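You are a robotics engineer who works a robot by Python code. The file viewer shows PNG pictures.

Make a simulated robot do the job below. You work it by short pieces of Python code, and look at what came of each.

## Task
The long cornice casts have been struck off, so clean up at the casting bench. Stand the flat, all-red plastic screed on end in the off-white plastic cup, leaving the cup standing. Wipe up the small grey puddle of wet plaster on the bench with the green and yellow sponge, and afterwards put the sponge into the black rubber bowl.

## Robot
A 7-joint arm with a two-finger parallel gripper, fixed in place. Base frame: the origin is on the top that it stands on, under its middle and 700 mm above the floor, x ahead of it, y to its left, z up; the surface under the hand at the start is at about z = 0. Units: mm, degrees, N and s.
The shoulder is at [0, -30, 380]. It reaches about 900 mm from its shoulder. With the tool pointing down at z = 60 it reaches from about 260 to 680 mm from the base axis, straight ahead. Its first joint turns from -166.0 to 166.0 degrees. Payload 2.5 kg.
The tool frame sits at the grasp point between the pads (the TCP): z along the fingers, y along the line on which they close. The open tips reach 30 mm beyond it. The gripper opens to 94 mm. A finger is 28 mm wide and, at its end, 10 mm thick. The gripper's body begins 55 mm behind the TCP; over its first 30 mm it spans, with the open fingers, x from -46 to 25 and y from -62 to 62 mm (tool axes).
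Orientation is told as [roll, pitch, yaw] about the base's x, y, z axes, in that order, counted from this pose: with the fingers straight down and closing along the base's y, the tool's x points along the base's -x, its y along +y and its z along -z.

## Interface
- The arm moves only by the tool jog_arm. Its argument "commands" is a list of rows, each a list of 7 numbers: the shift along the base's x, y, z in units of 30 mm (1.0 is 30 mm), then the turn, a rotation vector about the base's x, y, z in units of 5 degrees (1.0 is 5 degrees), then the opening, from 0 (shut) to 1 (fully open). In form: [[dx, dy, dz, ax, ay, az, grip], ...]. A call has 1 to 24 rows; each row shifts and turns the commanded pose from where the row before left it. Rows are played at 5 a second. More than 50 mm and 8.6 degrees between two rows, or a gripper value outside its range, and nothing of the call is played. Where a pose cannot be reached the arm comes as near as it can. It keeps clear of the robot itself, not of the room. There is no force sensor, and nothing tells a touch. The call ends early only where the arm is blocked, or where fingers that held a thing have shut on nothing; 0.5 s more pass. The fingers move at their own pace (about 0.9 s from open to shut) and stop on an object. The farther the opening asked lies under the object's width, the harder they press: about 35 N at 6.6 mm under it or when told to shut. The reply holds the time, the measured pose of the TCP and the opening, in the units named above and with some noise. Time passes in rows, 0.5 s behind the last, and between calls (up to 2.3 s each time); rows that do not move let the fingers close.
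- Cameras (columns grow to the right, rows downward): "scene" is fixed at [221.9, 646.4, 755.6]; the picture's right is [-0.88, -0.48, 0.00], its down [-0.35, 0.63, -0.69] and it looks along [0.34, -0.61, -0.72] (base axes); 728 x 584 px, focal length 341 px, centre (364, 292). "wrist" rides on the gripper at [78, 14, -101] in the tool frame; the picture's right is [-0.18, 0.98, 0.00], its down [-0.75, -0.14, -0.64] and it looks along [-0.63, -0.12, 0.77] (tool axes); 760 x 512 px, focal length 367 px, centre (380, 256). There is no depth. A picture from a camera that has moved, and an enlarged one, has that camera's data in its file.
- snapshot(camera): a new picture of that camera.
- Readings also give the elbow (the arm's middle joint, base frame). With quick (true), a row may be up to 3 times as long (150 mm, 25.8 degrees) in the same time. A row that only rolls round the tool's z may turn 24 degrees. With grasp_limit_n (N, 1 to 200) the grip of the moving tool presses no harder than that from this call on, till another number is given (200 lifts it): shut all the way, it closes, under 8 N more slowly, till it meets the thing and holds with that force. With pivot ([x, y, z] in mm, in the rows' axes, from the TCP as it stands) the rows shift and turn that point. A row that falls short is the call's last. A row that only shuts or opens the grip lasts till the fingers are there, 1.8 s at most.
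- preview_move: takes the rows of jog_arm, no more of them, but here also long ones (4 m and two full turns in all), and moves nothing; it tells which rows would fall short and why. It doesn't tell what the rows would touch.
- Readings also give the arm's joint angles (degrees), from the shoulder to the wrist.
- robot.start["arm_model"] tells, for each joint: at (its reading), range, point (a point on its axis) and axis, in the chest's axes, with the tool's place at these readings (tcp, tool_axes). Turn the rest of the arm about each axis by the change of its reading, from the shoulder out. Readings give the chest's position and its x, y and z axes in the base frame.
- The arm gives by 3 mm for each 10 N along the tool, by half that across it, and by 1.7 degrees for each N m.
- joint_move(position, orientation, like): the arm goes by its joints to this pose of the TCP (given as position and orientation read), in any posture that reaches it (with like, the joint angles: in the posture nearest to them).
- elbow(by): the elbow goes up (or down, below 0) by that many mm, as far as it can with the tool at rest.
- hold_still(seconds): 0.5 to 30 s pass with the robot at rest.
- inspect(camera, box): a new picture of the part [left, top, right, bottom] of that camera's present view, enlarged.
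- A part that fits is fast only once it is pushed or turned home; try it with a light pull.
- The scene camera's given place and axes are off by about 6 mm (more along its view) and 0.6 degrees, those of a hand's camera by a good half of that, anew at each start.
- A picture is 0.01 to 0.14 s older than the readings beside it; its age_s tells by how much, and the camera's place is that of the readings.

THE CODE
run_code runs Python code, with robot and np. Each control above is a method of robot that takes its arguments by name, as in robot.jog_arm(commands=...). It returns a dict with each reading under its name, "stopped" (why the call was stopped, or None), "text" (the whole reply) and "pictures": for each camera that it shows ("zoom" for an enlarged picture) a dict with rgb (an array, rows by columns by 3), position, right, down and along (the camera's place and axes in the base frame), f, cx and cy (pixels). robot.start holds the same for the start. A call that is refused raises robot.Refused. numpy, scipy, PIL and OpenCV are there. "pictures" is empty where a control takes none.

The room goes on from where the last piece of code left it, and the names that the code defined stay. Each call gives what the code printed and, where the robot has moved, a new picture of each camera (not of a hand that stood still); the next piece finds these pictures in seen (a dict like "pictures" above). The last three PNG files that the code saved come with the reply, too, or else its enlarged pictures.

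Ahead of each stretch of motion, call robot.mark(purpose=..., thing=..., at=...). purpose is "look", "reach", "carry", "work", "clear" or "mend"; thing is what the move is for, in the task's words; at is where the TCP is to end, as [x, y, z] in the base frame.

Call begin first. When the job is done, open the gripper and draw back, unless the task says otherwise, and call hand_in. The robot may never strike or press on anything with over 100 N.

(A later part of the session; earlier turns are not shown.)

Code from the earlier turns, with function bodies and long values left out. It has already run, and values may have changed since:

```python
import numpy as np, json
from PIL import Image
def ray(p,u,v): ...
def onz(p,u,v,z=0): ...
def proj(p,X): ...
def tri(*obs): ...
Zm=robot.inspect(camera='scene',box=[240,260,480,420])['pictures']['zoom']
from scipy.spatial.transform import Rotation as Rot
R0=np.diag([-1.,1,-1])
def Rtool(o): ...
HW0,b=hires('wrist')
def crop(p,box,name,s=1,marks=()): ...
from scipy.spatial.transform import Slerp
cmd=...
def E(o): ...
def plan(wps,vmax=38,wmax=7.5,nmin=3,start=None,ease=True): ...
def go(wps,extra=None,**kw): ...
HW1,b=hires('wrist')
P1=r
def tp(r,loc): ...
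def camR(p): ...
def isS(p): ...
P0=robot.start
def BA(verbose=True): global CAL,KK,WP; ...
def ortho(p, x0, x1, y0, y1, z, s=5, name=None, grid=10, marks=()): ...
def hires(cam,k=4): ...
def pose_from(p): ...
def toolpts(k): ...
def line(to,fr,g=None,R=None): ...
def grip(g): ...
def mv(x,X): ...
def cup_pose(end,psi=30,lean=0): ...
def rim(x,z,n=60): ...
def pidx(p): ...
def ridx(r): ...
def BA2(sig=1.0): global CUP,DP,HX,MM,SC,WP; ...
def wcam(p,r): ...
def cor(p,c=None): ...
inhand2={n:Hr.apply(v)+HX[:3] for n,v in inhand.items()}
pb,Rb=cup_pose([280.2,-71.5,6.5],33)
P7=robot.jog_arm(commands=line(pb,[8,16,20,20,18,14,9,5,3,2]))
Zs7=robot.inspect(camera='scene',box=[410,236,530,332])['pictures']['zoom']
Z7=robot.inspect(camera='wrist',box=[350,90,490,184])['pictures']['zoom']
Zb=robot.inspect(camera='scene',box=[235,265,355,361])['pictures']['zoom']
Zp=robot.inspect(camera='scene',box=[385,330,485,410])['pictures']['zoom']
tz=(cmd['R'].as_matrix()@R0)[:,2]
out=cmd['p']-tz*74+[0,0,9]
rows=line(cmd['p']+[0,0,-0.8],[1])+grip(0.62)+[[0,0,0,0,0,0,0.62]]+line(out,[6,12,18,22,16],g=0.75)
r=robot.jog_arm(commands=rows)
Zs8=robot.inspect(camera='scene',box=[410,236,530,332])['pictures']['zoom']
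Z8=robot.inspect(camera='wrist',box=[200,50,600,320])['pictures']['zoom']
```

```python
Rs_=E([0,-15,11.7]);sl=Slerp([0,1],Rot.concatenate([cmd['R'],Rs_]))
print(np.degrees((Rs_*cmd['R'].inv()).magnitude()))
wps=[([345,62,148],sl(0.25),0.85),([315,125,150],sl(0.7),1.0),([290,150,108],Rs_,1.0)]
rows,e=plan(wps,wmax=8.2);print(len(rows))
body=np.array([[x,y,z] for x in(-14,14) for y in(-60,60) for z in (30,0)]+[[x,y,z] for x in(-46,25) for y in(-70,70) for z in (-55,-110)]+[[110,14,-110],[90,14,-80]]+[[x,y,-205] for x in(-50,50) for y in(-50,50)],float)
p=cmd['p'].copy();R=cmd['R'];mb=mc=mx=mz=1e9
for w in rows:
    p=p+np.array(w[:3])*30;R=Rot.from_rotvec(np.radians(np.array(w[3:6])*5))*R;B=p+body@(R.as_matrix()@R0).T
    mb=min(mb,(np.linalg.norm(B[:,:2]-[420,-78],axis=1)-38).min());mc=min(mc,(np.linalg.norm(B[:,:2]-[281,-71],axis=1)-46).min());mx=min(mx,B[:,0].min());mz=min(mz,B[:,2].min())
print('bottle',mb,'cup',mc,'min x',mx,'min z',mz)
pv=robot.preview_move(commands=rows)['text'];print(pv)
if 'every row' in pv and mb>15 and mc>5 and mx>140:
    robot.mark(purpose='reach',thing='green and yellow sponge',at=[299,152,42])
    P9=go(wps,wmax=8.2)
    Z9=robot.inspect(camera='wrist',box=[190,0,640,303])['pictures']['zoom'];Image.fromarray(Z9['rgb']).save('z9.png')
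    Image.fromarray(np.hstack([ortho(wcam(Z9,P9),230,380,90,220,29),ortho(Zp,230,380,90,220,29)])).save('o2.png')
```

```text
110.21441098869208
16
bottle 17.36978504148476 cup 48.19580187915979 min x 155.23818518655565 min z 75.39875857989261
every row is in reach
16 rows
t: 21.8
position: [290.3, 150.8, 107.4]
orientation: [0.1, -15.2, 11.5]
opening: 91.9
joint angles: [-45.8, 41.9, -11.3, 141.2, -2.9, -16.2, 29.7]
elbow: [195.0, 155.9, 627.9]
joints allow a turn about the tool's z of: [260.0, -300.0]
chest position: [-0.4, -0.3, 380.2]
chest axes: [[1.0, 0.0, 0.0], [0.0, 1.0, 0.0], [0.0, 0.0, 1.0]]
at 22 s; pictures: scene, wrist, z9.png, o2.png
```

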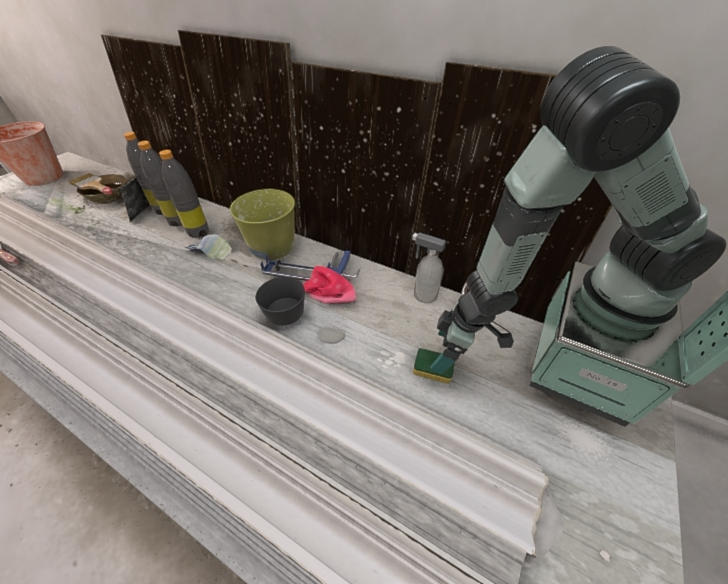

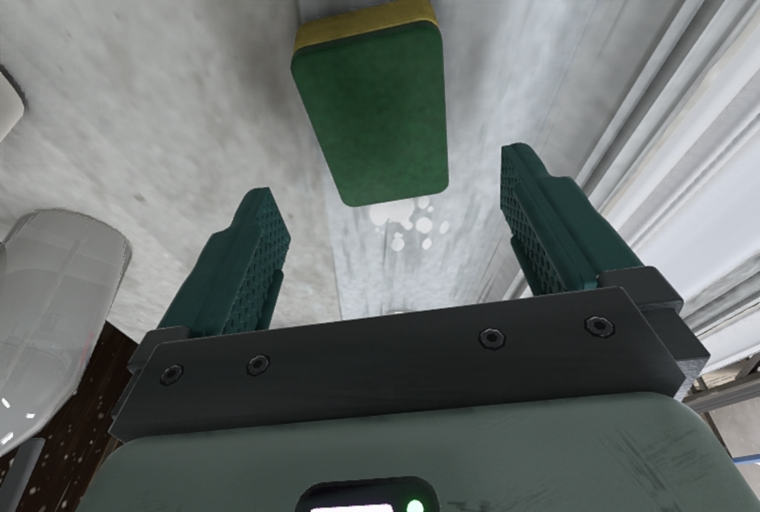

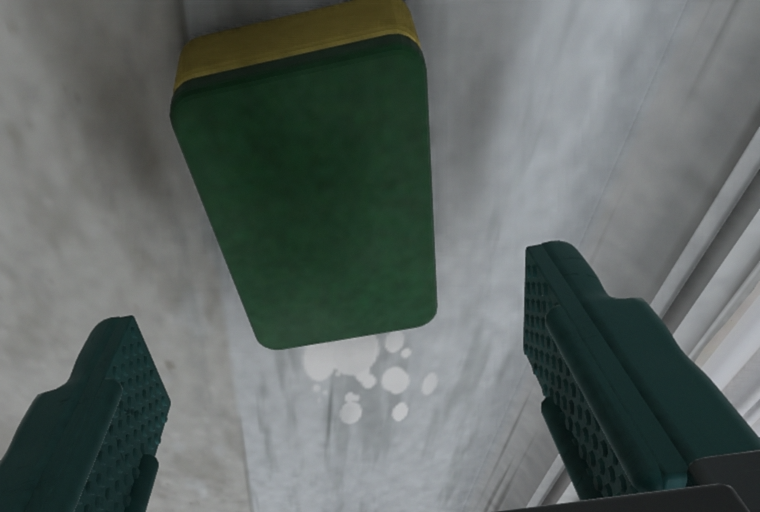

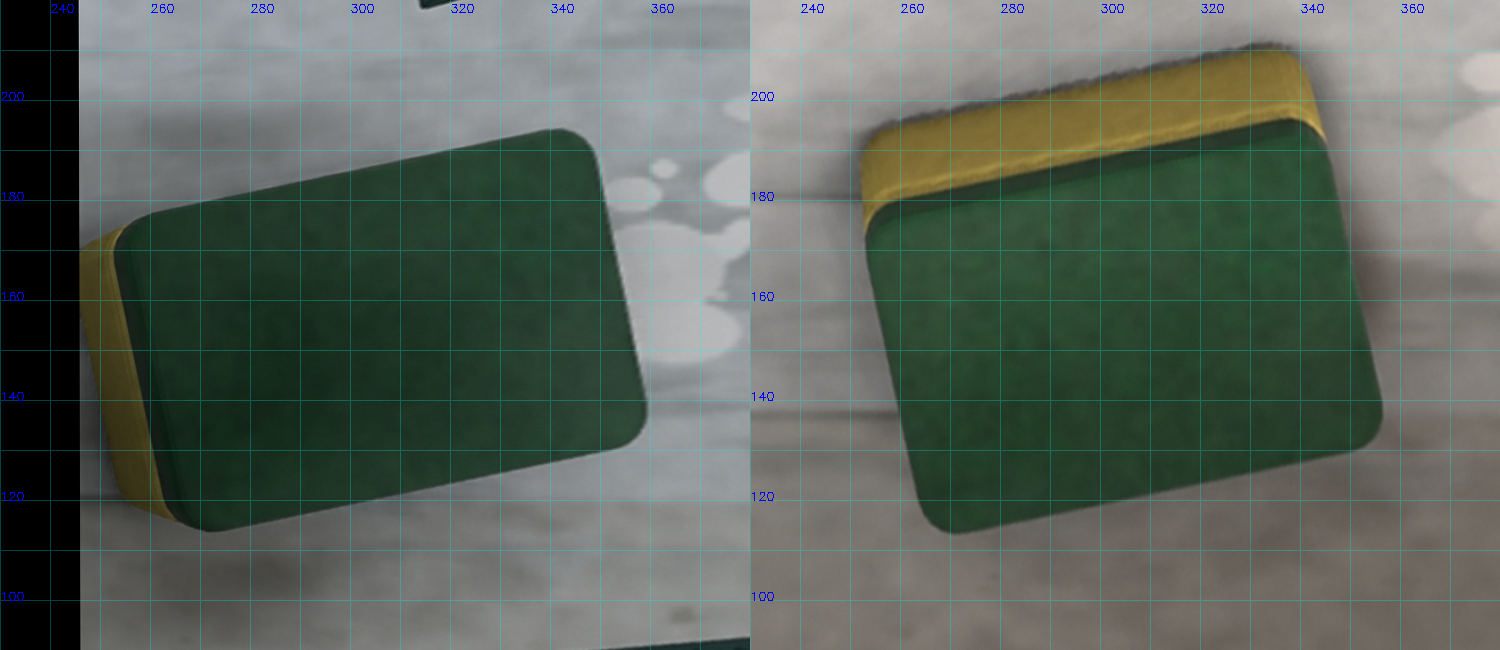

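```python
r=robot.jog_arm(commands=line([300,152.6,44],[10,18,18,12,6],g=0.88)+grip(0.0),grasp_limit_n=20);print(r['text']);P10=r
Zs10=robot.inspect(camera='scene',box=[380,310,500,406])['pictures']['zoom']
W10=robot.snapshot(camera='wrist')['pictures']['wrist']
Image.fromarray(np.hstack([ortho(Zb,520,700,130,290,0,4),ortho(wcam(HW1,P1),520,700,130,290,0,4)])).save('o2.png')
Image.fromarray(Zs10['rgb']).save('zs10.png')
```

```text
t: 26.7
position: [300.0, 151.9, 43.6]
orientation: [0.0, -15.1, 11.7]
opening: 32.3
joint angles: [-44.9, 54.3, -10.7, 135.5, -4.2, -22.9, 32.0]
elbow: [230.7, 189.2, 562.7]
joints allow a turn about the tool's z of: [260.0, -300.0]
chest position: [-0.4, -0.3, 380.2]
chest axes: [[1.0, 0.0, 0.0], [0.0, 1.0, 0.0], [0.0, 0.0, 1.0]]
at 27 s; pictures: scene, wrist, o2.png, zs10.png
```

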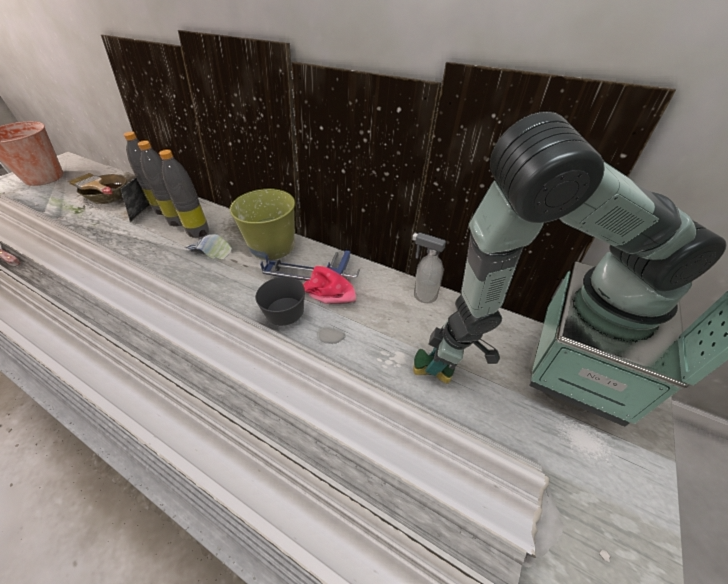

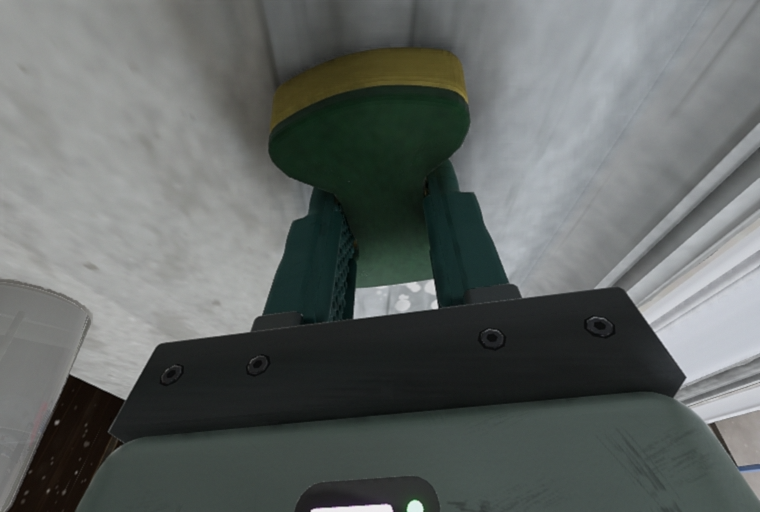

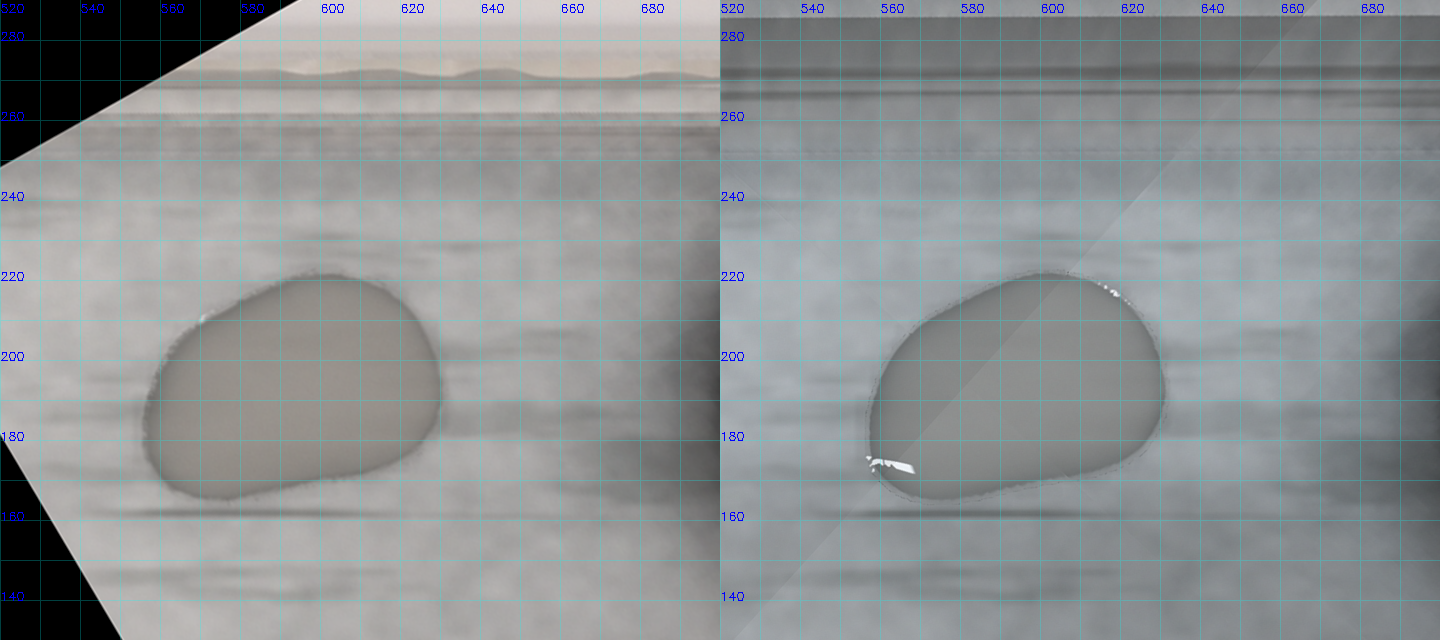

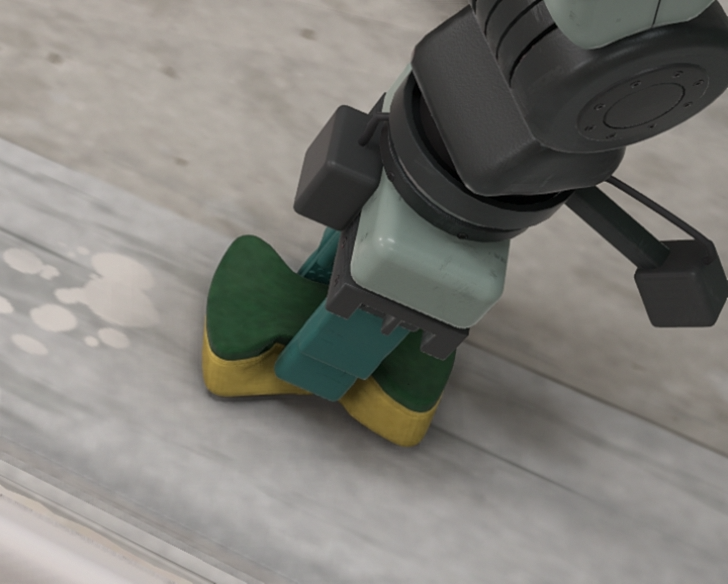

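```python
Rw=E([0,-15,15]);gw=0.48
robot.mark(purpose='carry',thing='green and yellow sponge',at=[616,200,41])
r=go([([318,155,78],Rs_,gw),([560,192,88],Rw,gw),([612,199.5,66],Rw,gw),([616,200.5,47],Rw,gw)],vmax=34)
robot.mark(purpose='work',thing='small grey puddle of wet plaster',at=[505,171,41])
rows=line([615,200.3,41],[4,2])+line([505,170.6,40.7],[5,9,11,12,12,12,12,12,12,9,5])
P11=robot.jog_arm(commands=rows);print(P11['text'])
Zs11=robot.inspect(camera='scene',box=[285,285,405,381])['pictures']['zoom']
Z11=robot.inspect(camera='wrist',box=[160,20,620,330])['pictures']['zoom']
```

```text
13 rows
t: 29.8
position: [615.1, 201.0, 45.2]
orientation: [0.0, -15.2, 15.2]
opening: 47.0
joint angles: [-18.0, 71.6, 5.8, 66.7, -14.3, 27.2, 15.8]
elbow: [339.9, 83.0, 458.3]
joints allow a turn about the tool's z of: [200.0, -220.0]
chest position: [-0.4, -0.3, 380.2]
chest axes: [[1.0, 0.0, 0.0], [0.0, 1.0, 0.0], [0.0, 0.0, 1.0]]
t: 32.9
position: [506.4, 170.9, 42.0]
orientation: [0.0, -15.2, 15.2]
opening: 46.2
joint angles: [-22.7, 60.4, -0.4, 98.0, -13.9, 6.6, 20.9]
elbow: [308.7, 99.7, 526.9]
joints allow a turn about the tool's z of: [230.0, -240.0]
chest position: [-0.4, -0.3, 380.2]
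chest axes: [[1.0, 0.0, 0.0], [0.0, 1.0, 0.0], [0.0, 0.0, 1.0]]
at 33 s; pictures: scene, wrist, 160_zoom.png, 161_zoom.png
```

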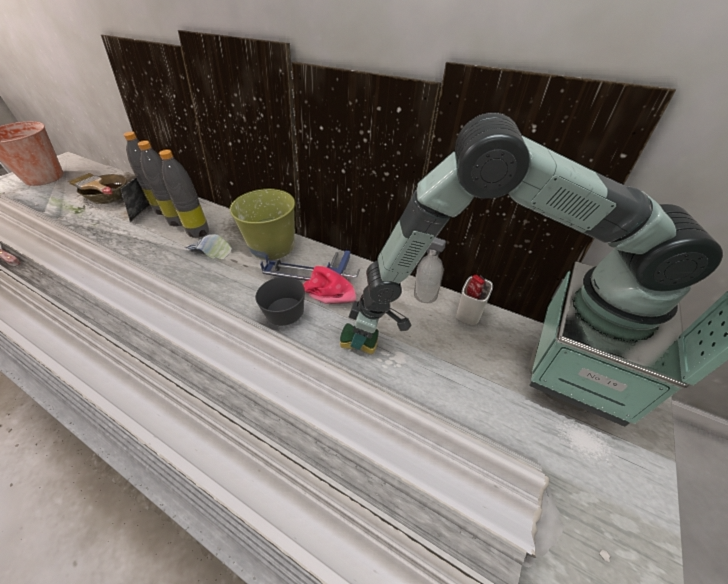

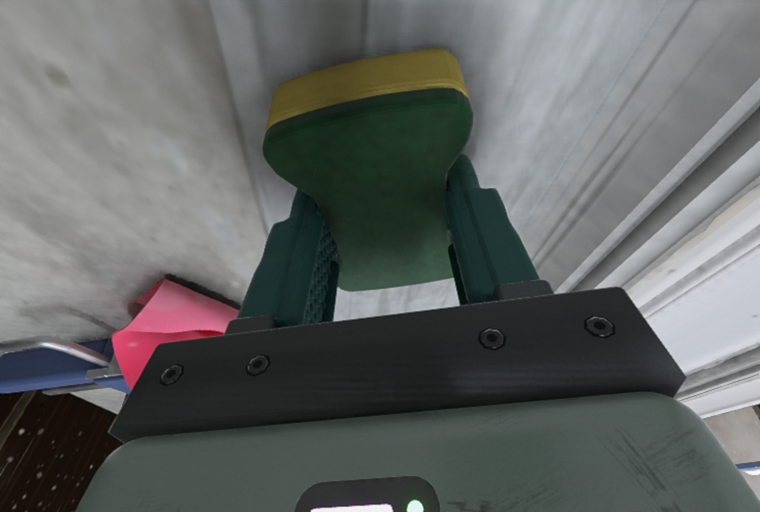

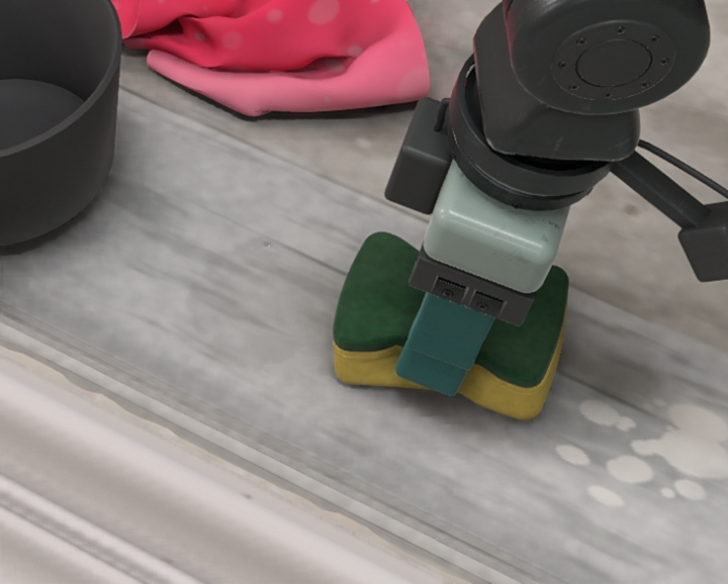

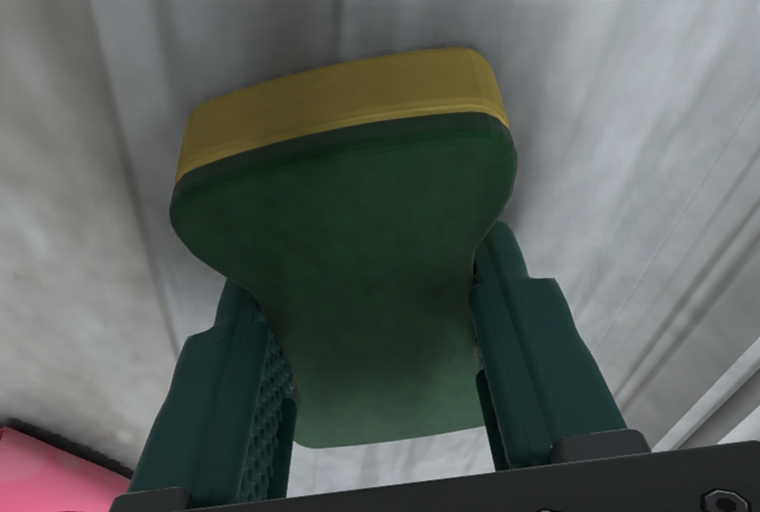

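```python
Zq=robot.inspect(camera='scene',box=[300,310,362,360])['pictures']['zoom']
def boost(im,k=3):
    m=np.median(im.reshape(-1,3),0);return np.clip((im.astype(float)-m)*k+150,0,255).astype('u1')
Image.fromarray(Zq['rgb']).save('q.png')
Image.fromarray(np.hstack([boost(ortho(Zb,520,700,130,260,0,5,grid=0)),boost(ortho(Zs11,520,700,130,260,0,5,grid=0))])).save('o2.png')
print(onz(cor(Zs11),267,244,0))
```

```text
[616.  164.7   0. ]
at 33 s; pictures: q.png, o2.png
```

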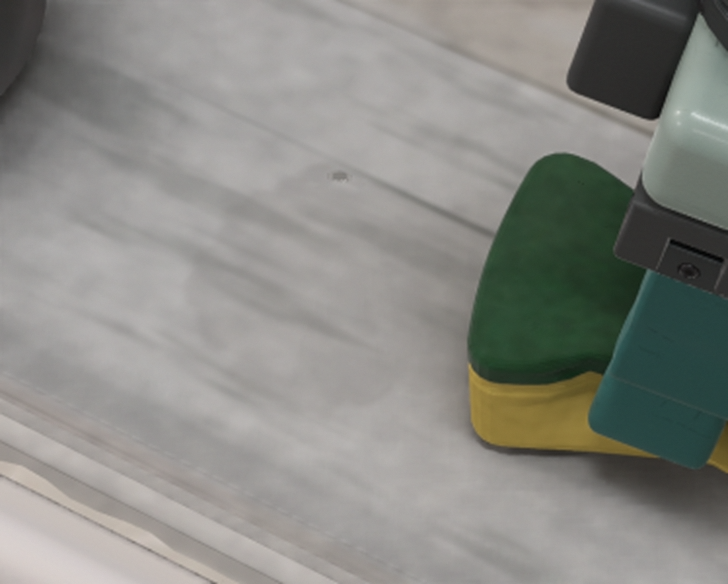

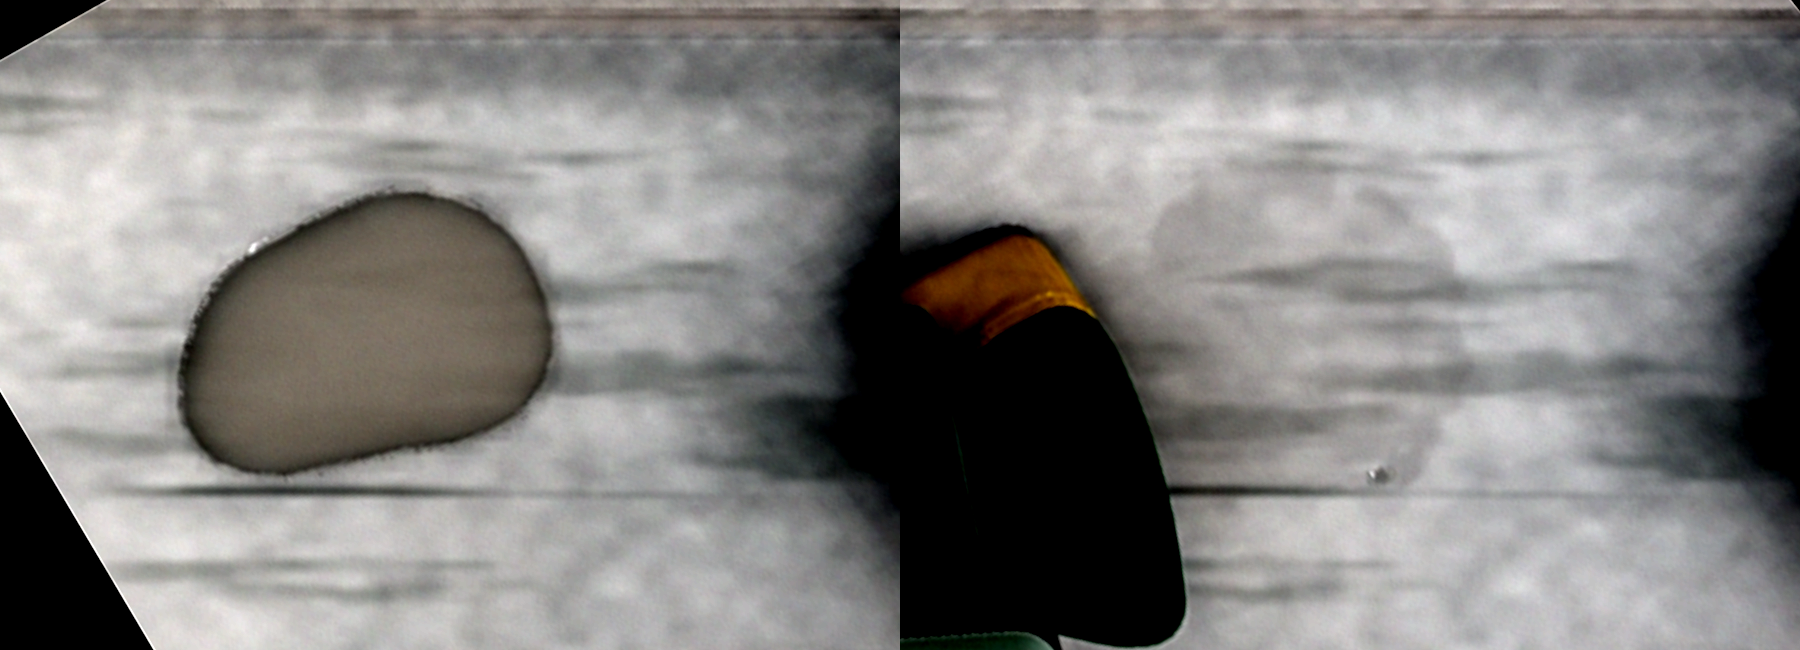

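```python
robot.mark(purpose='work',thing='small grey puddle of wet plaster',at=[558,202,40])
zw=40.0
r=go([([560,171,zw],Rw,gw),([606,177,zw],Rw,gw),([616,192,zw],Rw,gw),([605,206,zw],Rw,gw),([558,202,zw],Rw,gw)],vmax=14)
robot.mark(purpose='carry',thing='green and yellow sponge',at=[738,187,65])
P12=go([([560,200,75],E([0,-17,15.3]),gw),([600,194,135],E([0,-24,16]),gw)],vmax=32)
Zs12=robot.inspect(camera='scene',box=[285,285,405,381])['pictures']['zoom'];Image.fromarray(Zs12['rgb']).save('zs12.png')
HW12,b=hires('wrist',2)
Image.fromarray(np.vstack([boost(ortho(Zm,440,700,110,260,0,5,grid=0)),boost(ortho(Zs12,440,700,110,260,0,5,grid=0))])).save('o2.png')
ortho(wcam(HW12,P12),440,860,80,300,0,3,'o3.png');
```

```text
15 rows
t: 36.3
position: [559.7, 202.0, 39.9]
orientation: [0.0, -15.3, 15.2]
opening: 46.4
joint angles: [-21.9, 66.1, 2.1, 82.3, -13.7, 16.8, 20.0]
elbow: [326.3, 103.8, 494.6]
joints allow a turn about the tool's z of: [210.0, -230.0]
chest position: [-0.4, -0.3, 380.2]
chest axes: [[1.0, 0.0, 0.0001], [0.0, 1.0, 0.0], [-0.0001, 0.0, 1.0]]
6 rows
t: 38.0
position: [600.2, 195.8, 134.8]
orientation: [-0.1, -23.8, 15.9]
opening: 46.1
joint angles: [-19.8, 56.5, 2.3, 84.4, -14.4, 15.8, 17.7]
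elbow: [305.0, 82.5, 552.7]
joints allow a turn about the tool's z of: [220.0, -230.0]
chest position: [-0.4, -0.3, 380.2]
chest axes: [[1.0, 0.0, 0.0], [0.0, 1.0, 0.0], [0.0, 0.0, 1.0]]
spread [0. 0. 0.]
at 38 s; pictures: scene, wrist, zs12.png, o2.png, o3.png
```

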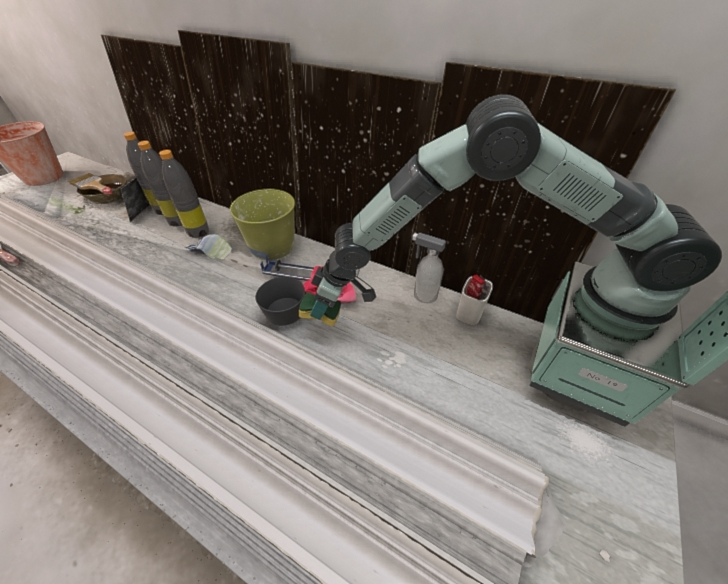

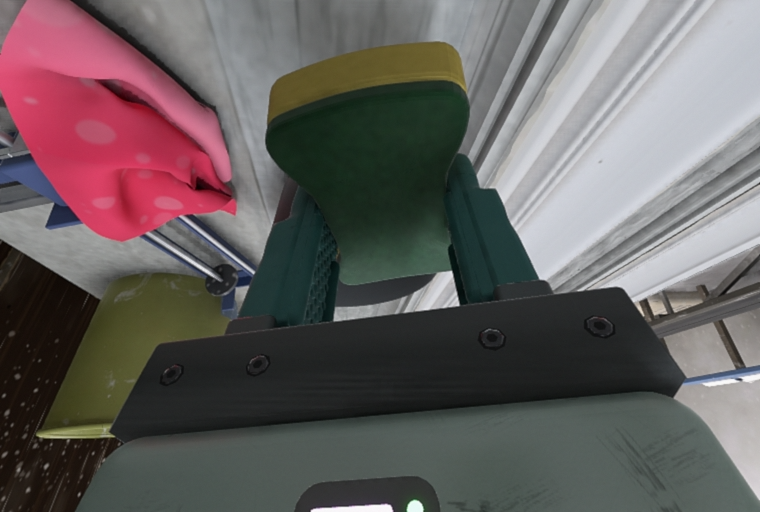

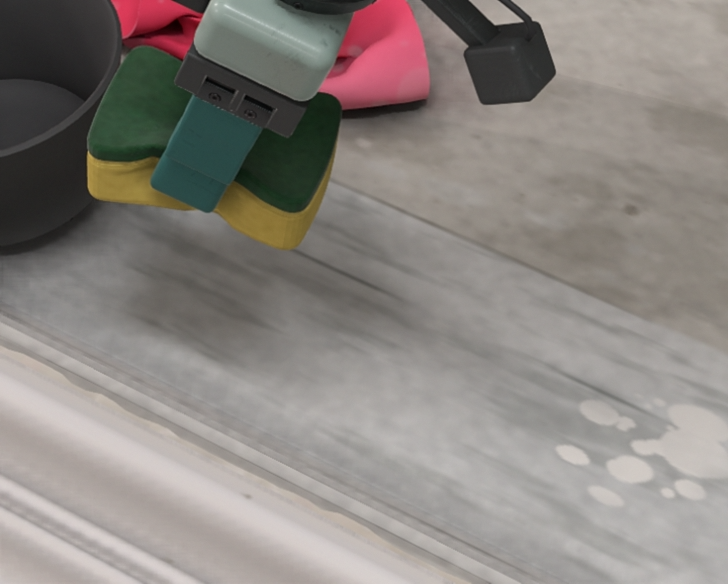

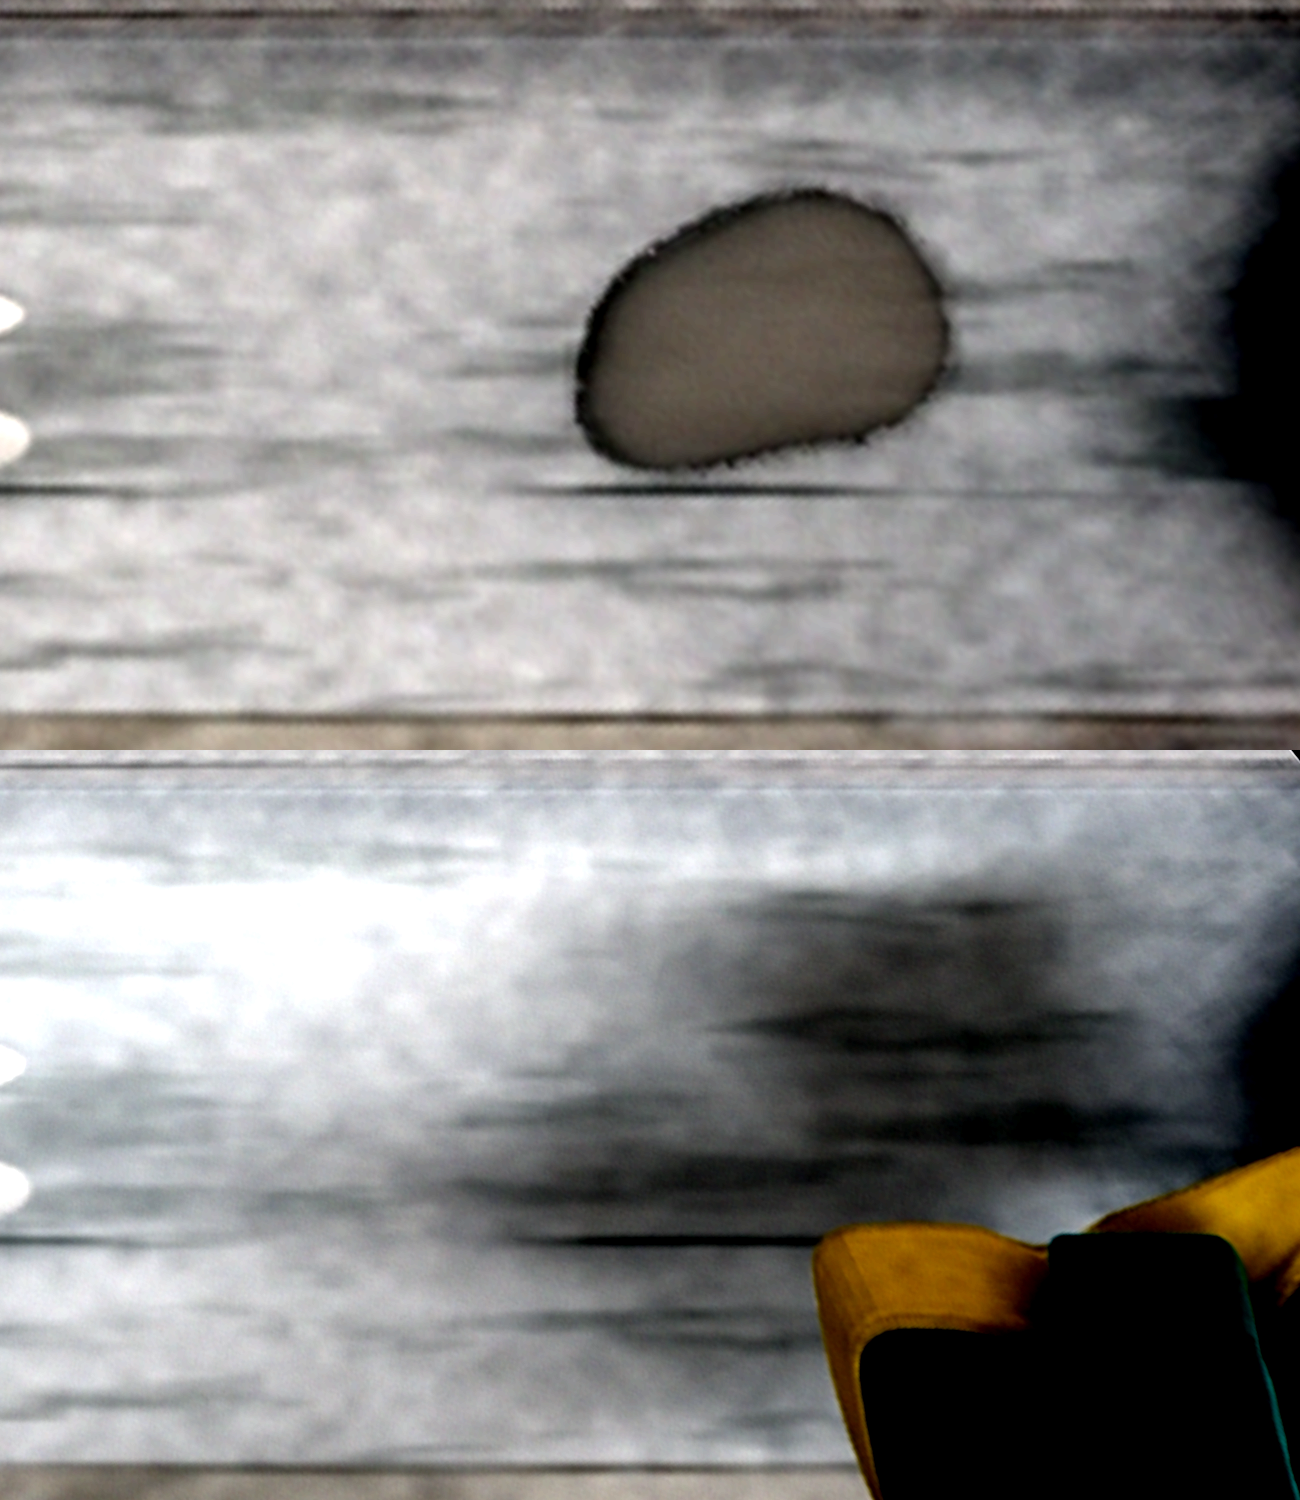

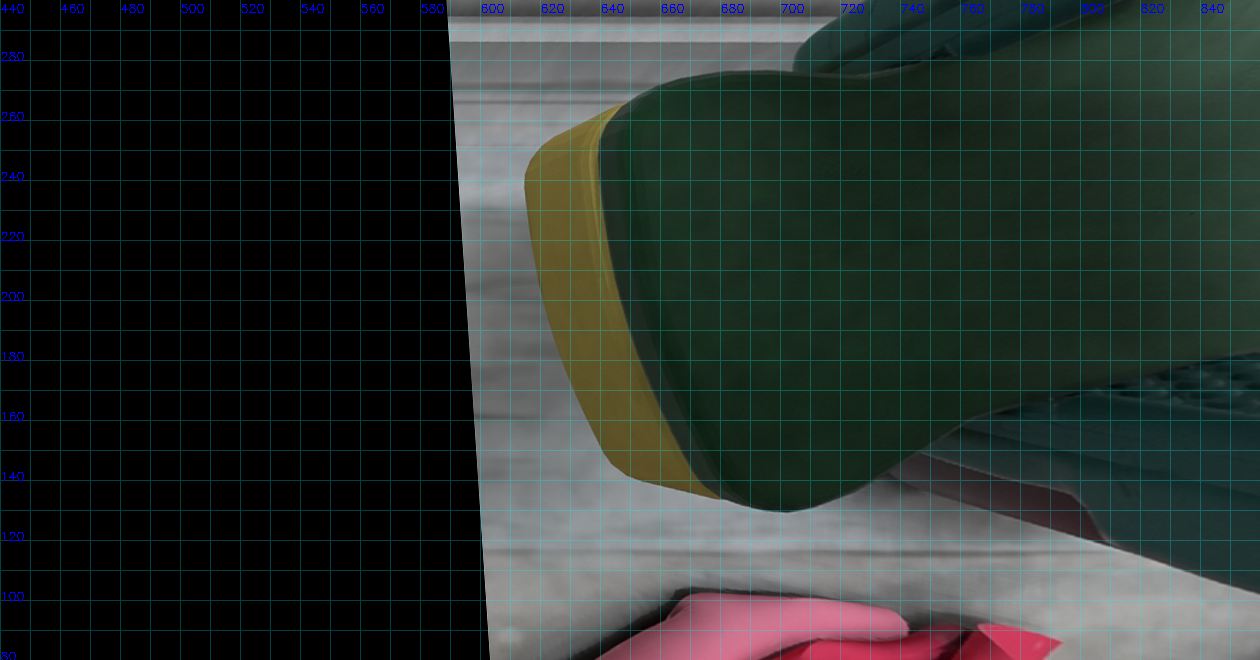

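```python
Rb_=E([0,-30.5,16.4]);wps=[([672,191,156],E([0,-28,16.2]),gw),([741,188,148],Rb_,gw)]
rows,e=plan(wps,vmax=32)
pv=robot.preview_move(commands=rows+[[0.005,0,-27/30,0,0,0,gw]]*3)['text'];print(pv)
if 'every row' in pv:
    robot.mark(purpose='carry',thing='green and yellow sponge',at=[742,188,67])
    P13=go(wps,vmax=32)
    Zs13=robot.inspect(camera='scene',box=[230,240,350,336])['pictures']['zoom']
    t=np.linspace(0,2*np.pi,24,endpoint=False);BR=np.c_[752+66*np.cos(t),191+66*np.sin(t),np.full(24,85)]
    crop(cor(Zs13),(0,0,728,584),'zs13.png',2,list(BR)+[tp(P13,(x,y,z)) for x in(-14,14) for y,z in ((33,30),(39,8),(40,-45))])
    Zq=robot.inspect(camera='scene',box=[295,305,395,385])['pictures']['zoom']
    Image.fromarray(np.vstack([boost(ortho(Zm,440,700,110,260,0,5,grid=0)),boost(ortho(Zq,440,700,110,260,0,5,grid=0))])).save('o2.png')
    HW13,b=hires('wrist',2);crop(wcam(HW13,P13),(0,0,1520,1024),'w13.png',1,BR)
```

```text
every row is in reach
7 rows
t: 39.9
position: [741.5, 187.2, 147.7]
orientation: [-0.1, -30.4, 16.5]
opening: 46.1
joint angles: [-12.5, 75.6, 11.7, 41.5, -17.2, 33.5, 7.7]
elbow: [353.7, 57.3, 434.9]
joints allow a turn about the tool's z of: [190.0, -190.0]
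chest position: [-0.4, -0.3, 380.2]
chest axes: [[1.0, -0.0001, 0.0], [0.0001, 1.0, 0.0], [0.0, 0.0, 1.0]]
spread [0. 0. 0.]
at 40 s; pictures: scene, wrist, zs13.png, o2.png, w13.png
```

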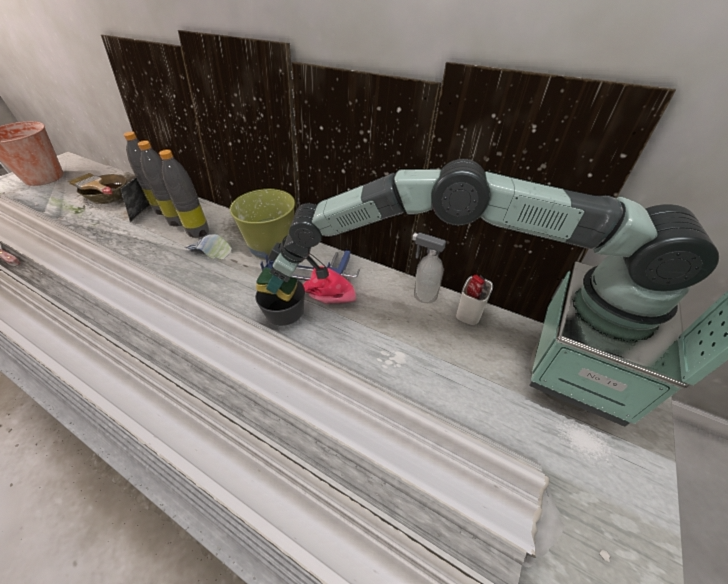

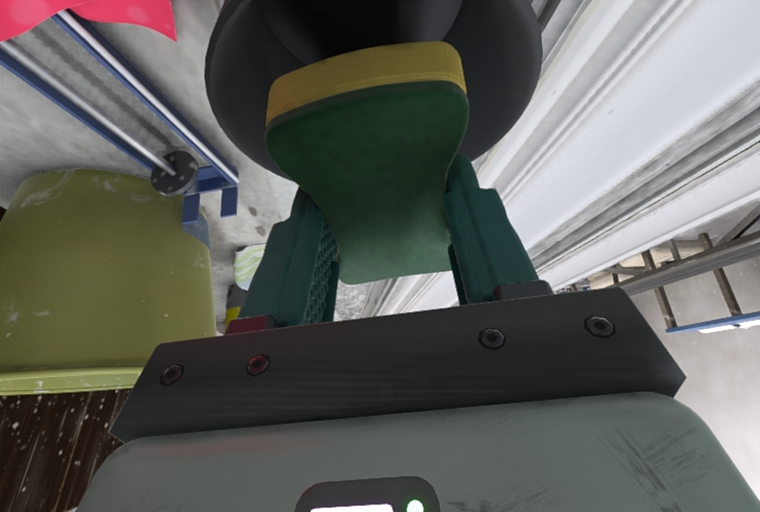

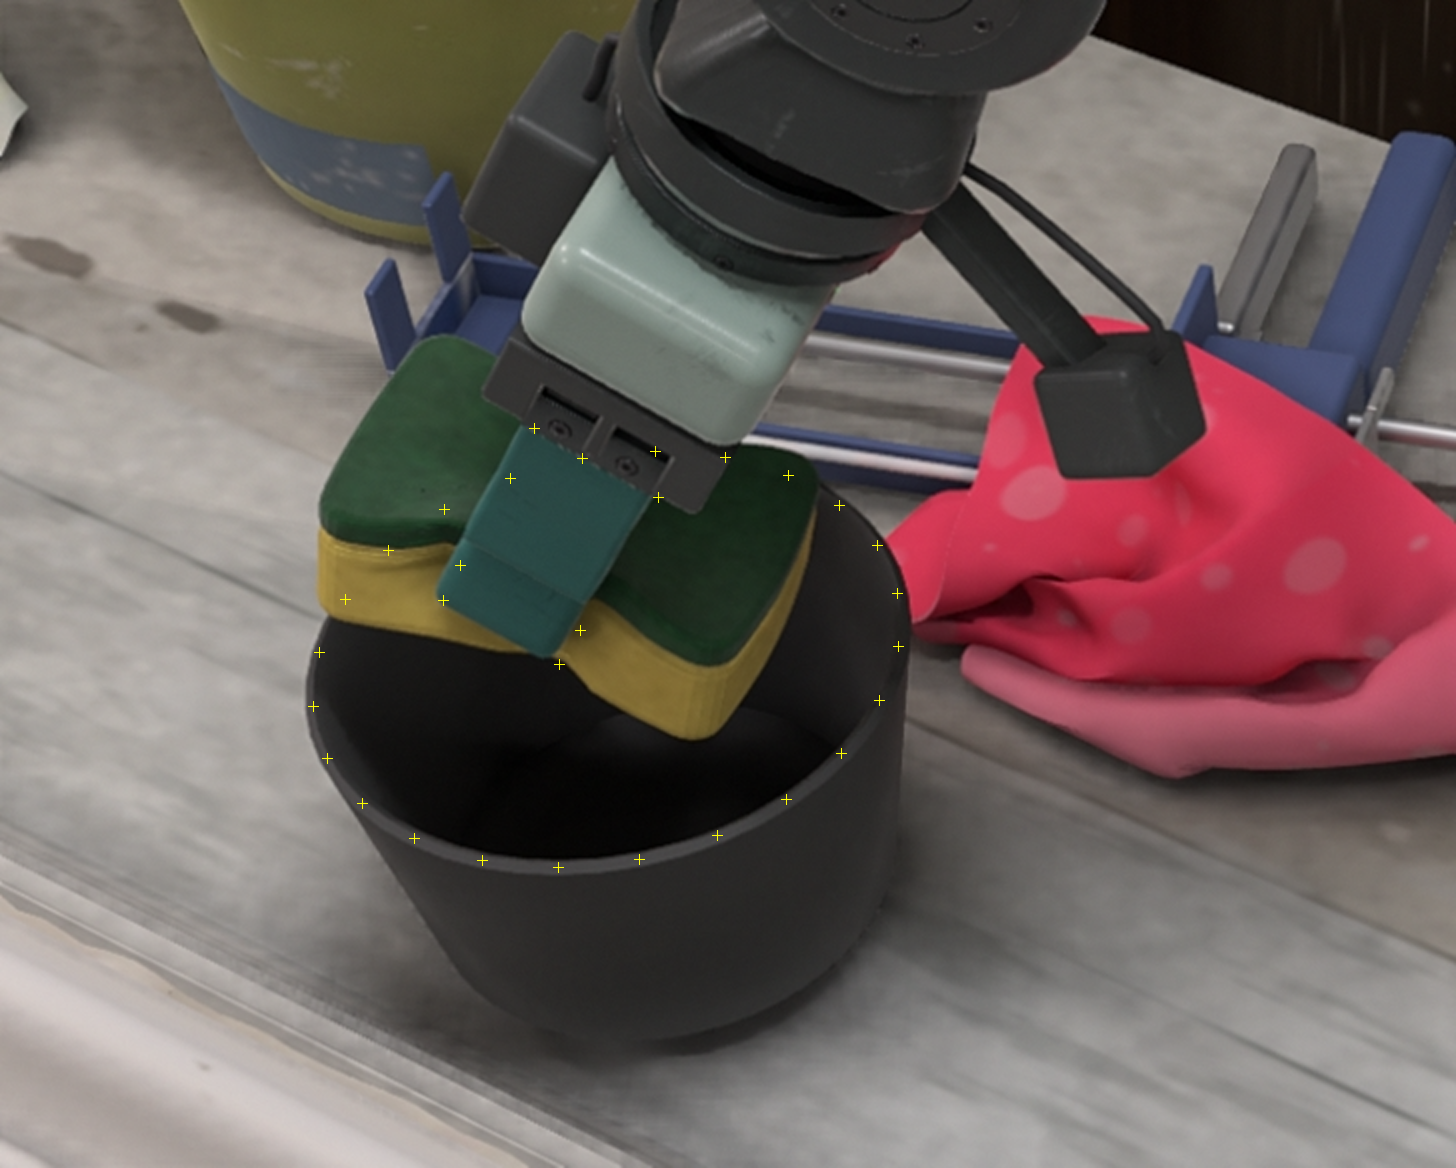

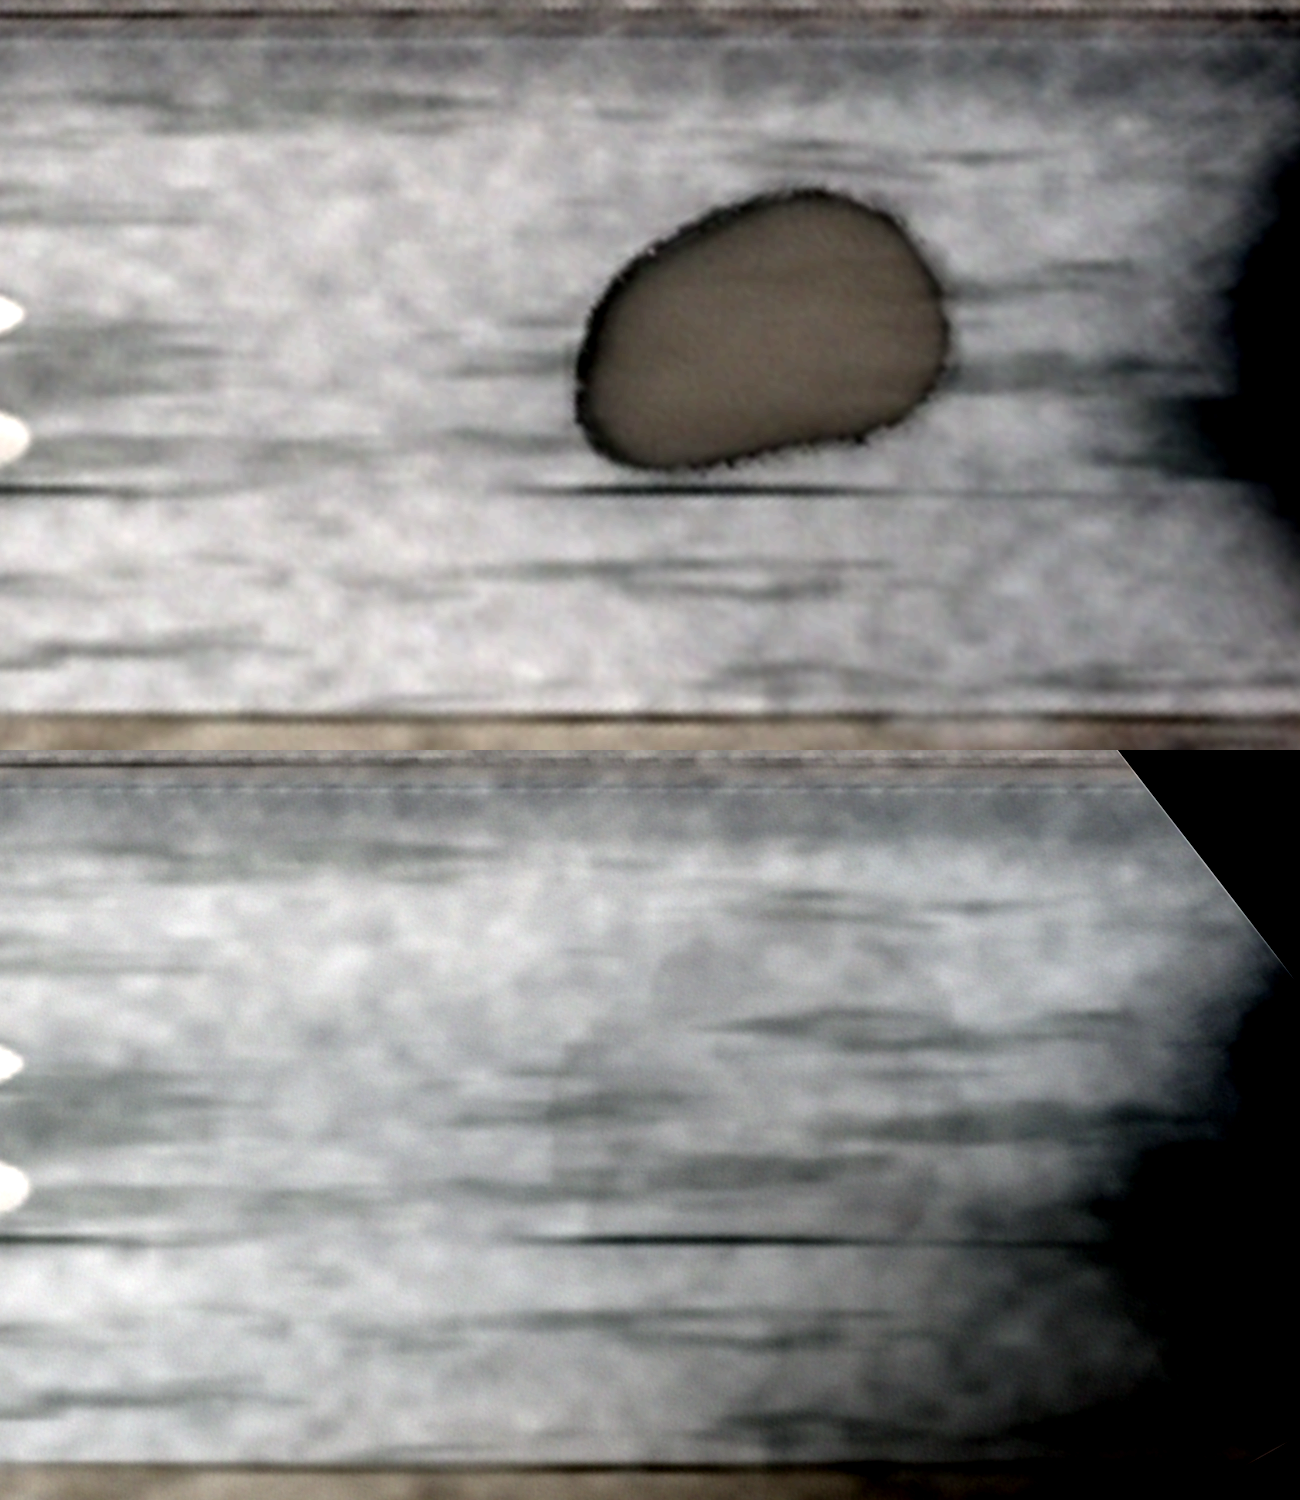

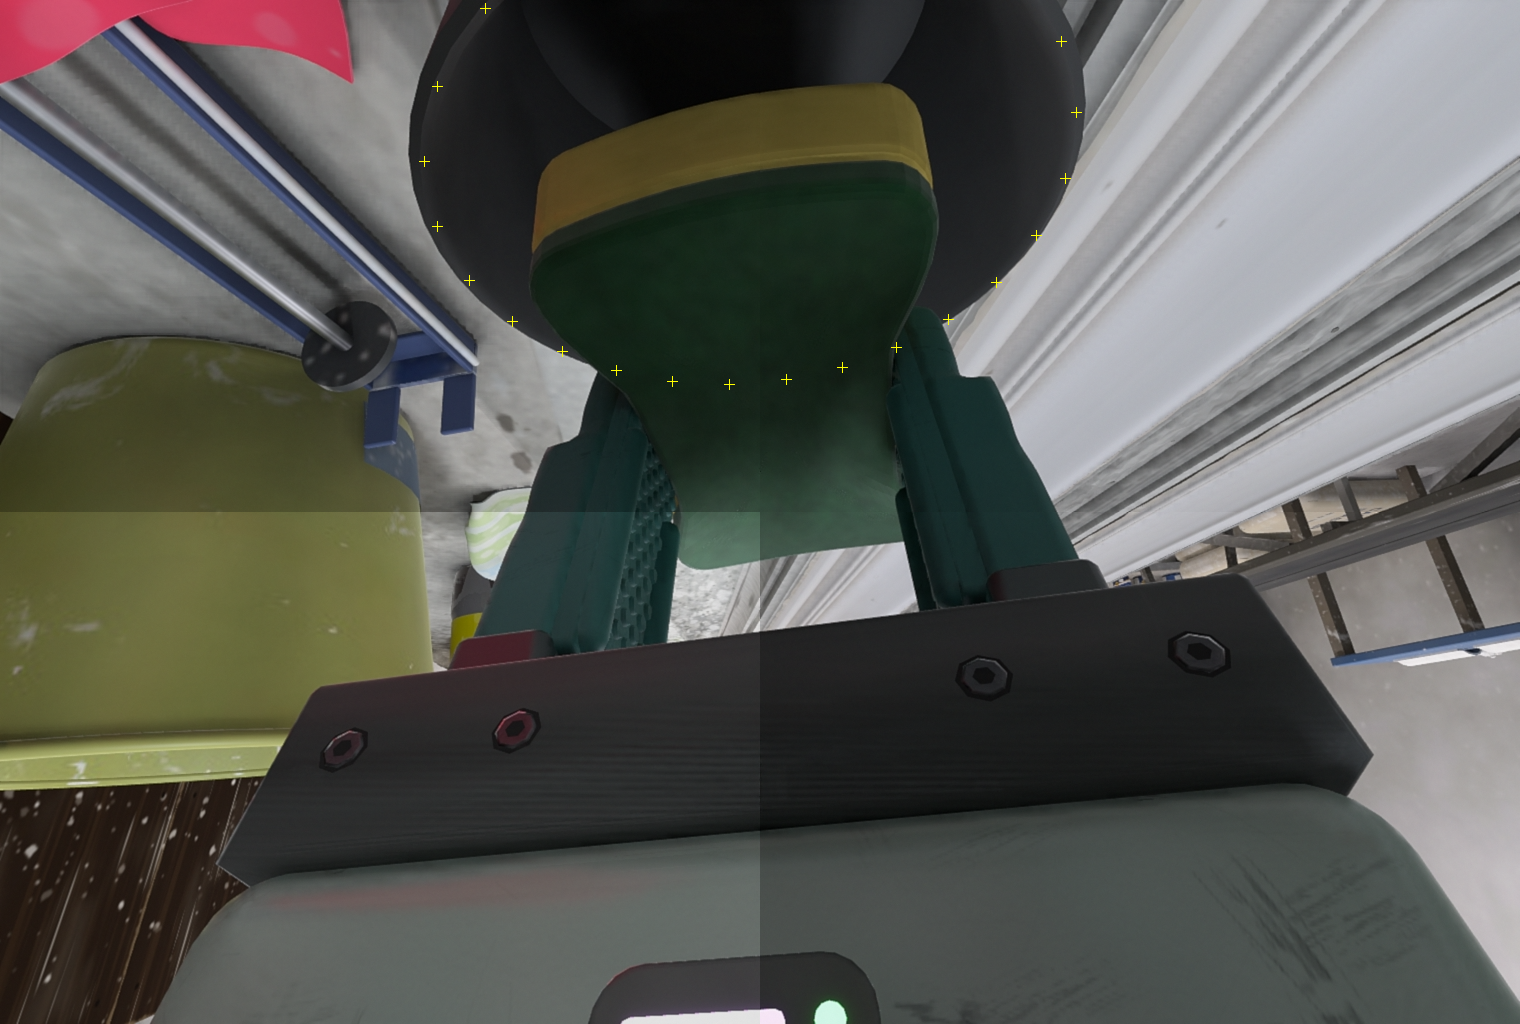

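```python
P14=robot.jog_arm(commands=line([740.3,187.6,66.5],[8,16,18,16,12,7,4]));print(P14['text'])
robot.mark(purpose='clear',thing='green and yellow sponge',at=[660,165,225])
P15=robot.jog_arm(commands=grip(0.745));print(P15['text'])
Zs15=robot.inspect(camera='scene',box=[230,240,350,336])['pictures']['zoom']
crop(cor(Zs15),(0,0,728,584),'zs15.png',1.5,list(BR));
```

```text
t: 41.7
position: [740.2, 188.3, 66.2]
orientation: [-0.2, -30.6, 16.4]
opening: 46.1
joint angles: [-13.4, 86.2, 11.2, 33.5, -17.1, 30.5, 7.1]
elbow: [356.5, 60.5, 368.1]
joints allow a turn about the tool's z of: [190.0, -190.0]
chest position: [-0.4, -0.3, 380.2]
chest axes: [[1.0, 0.0, 0.0], [0.0, 1.0, 0.0], [0.0, 0.0, 1.0]]
t: 42.5
position: [740.4, 188.1, 66.5]
orientation: [-0.2, -30.6, 16.4]
opening: 70.1
joint angles: [-13.4, 86.2, 11.2, 33.5, -17.1, 30.5, 7.1]
elbow: [356.5, 60.5, 368.1]
joints allow a turn about the tool's z of: [190.0, -190.0]
chest position: [-0.4, -0.3, 380.2]
chest axes: [[1.0, 0.0, 0.0], [0.0, 1.0, 0.0], [0.0, 0.0, 1.0]]
at 43 s; pictures: scene, wrist, zs15.png
```

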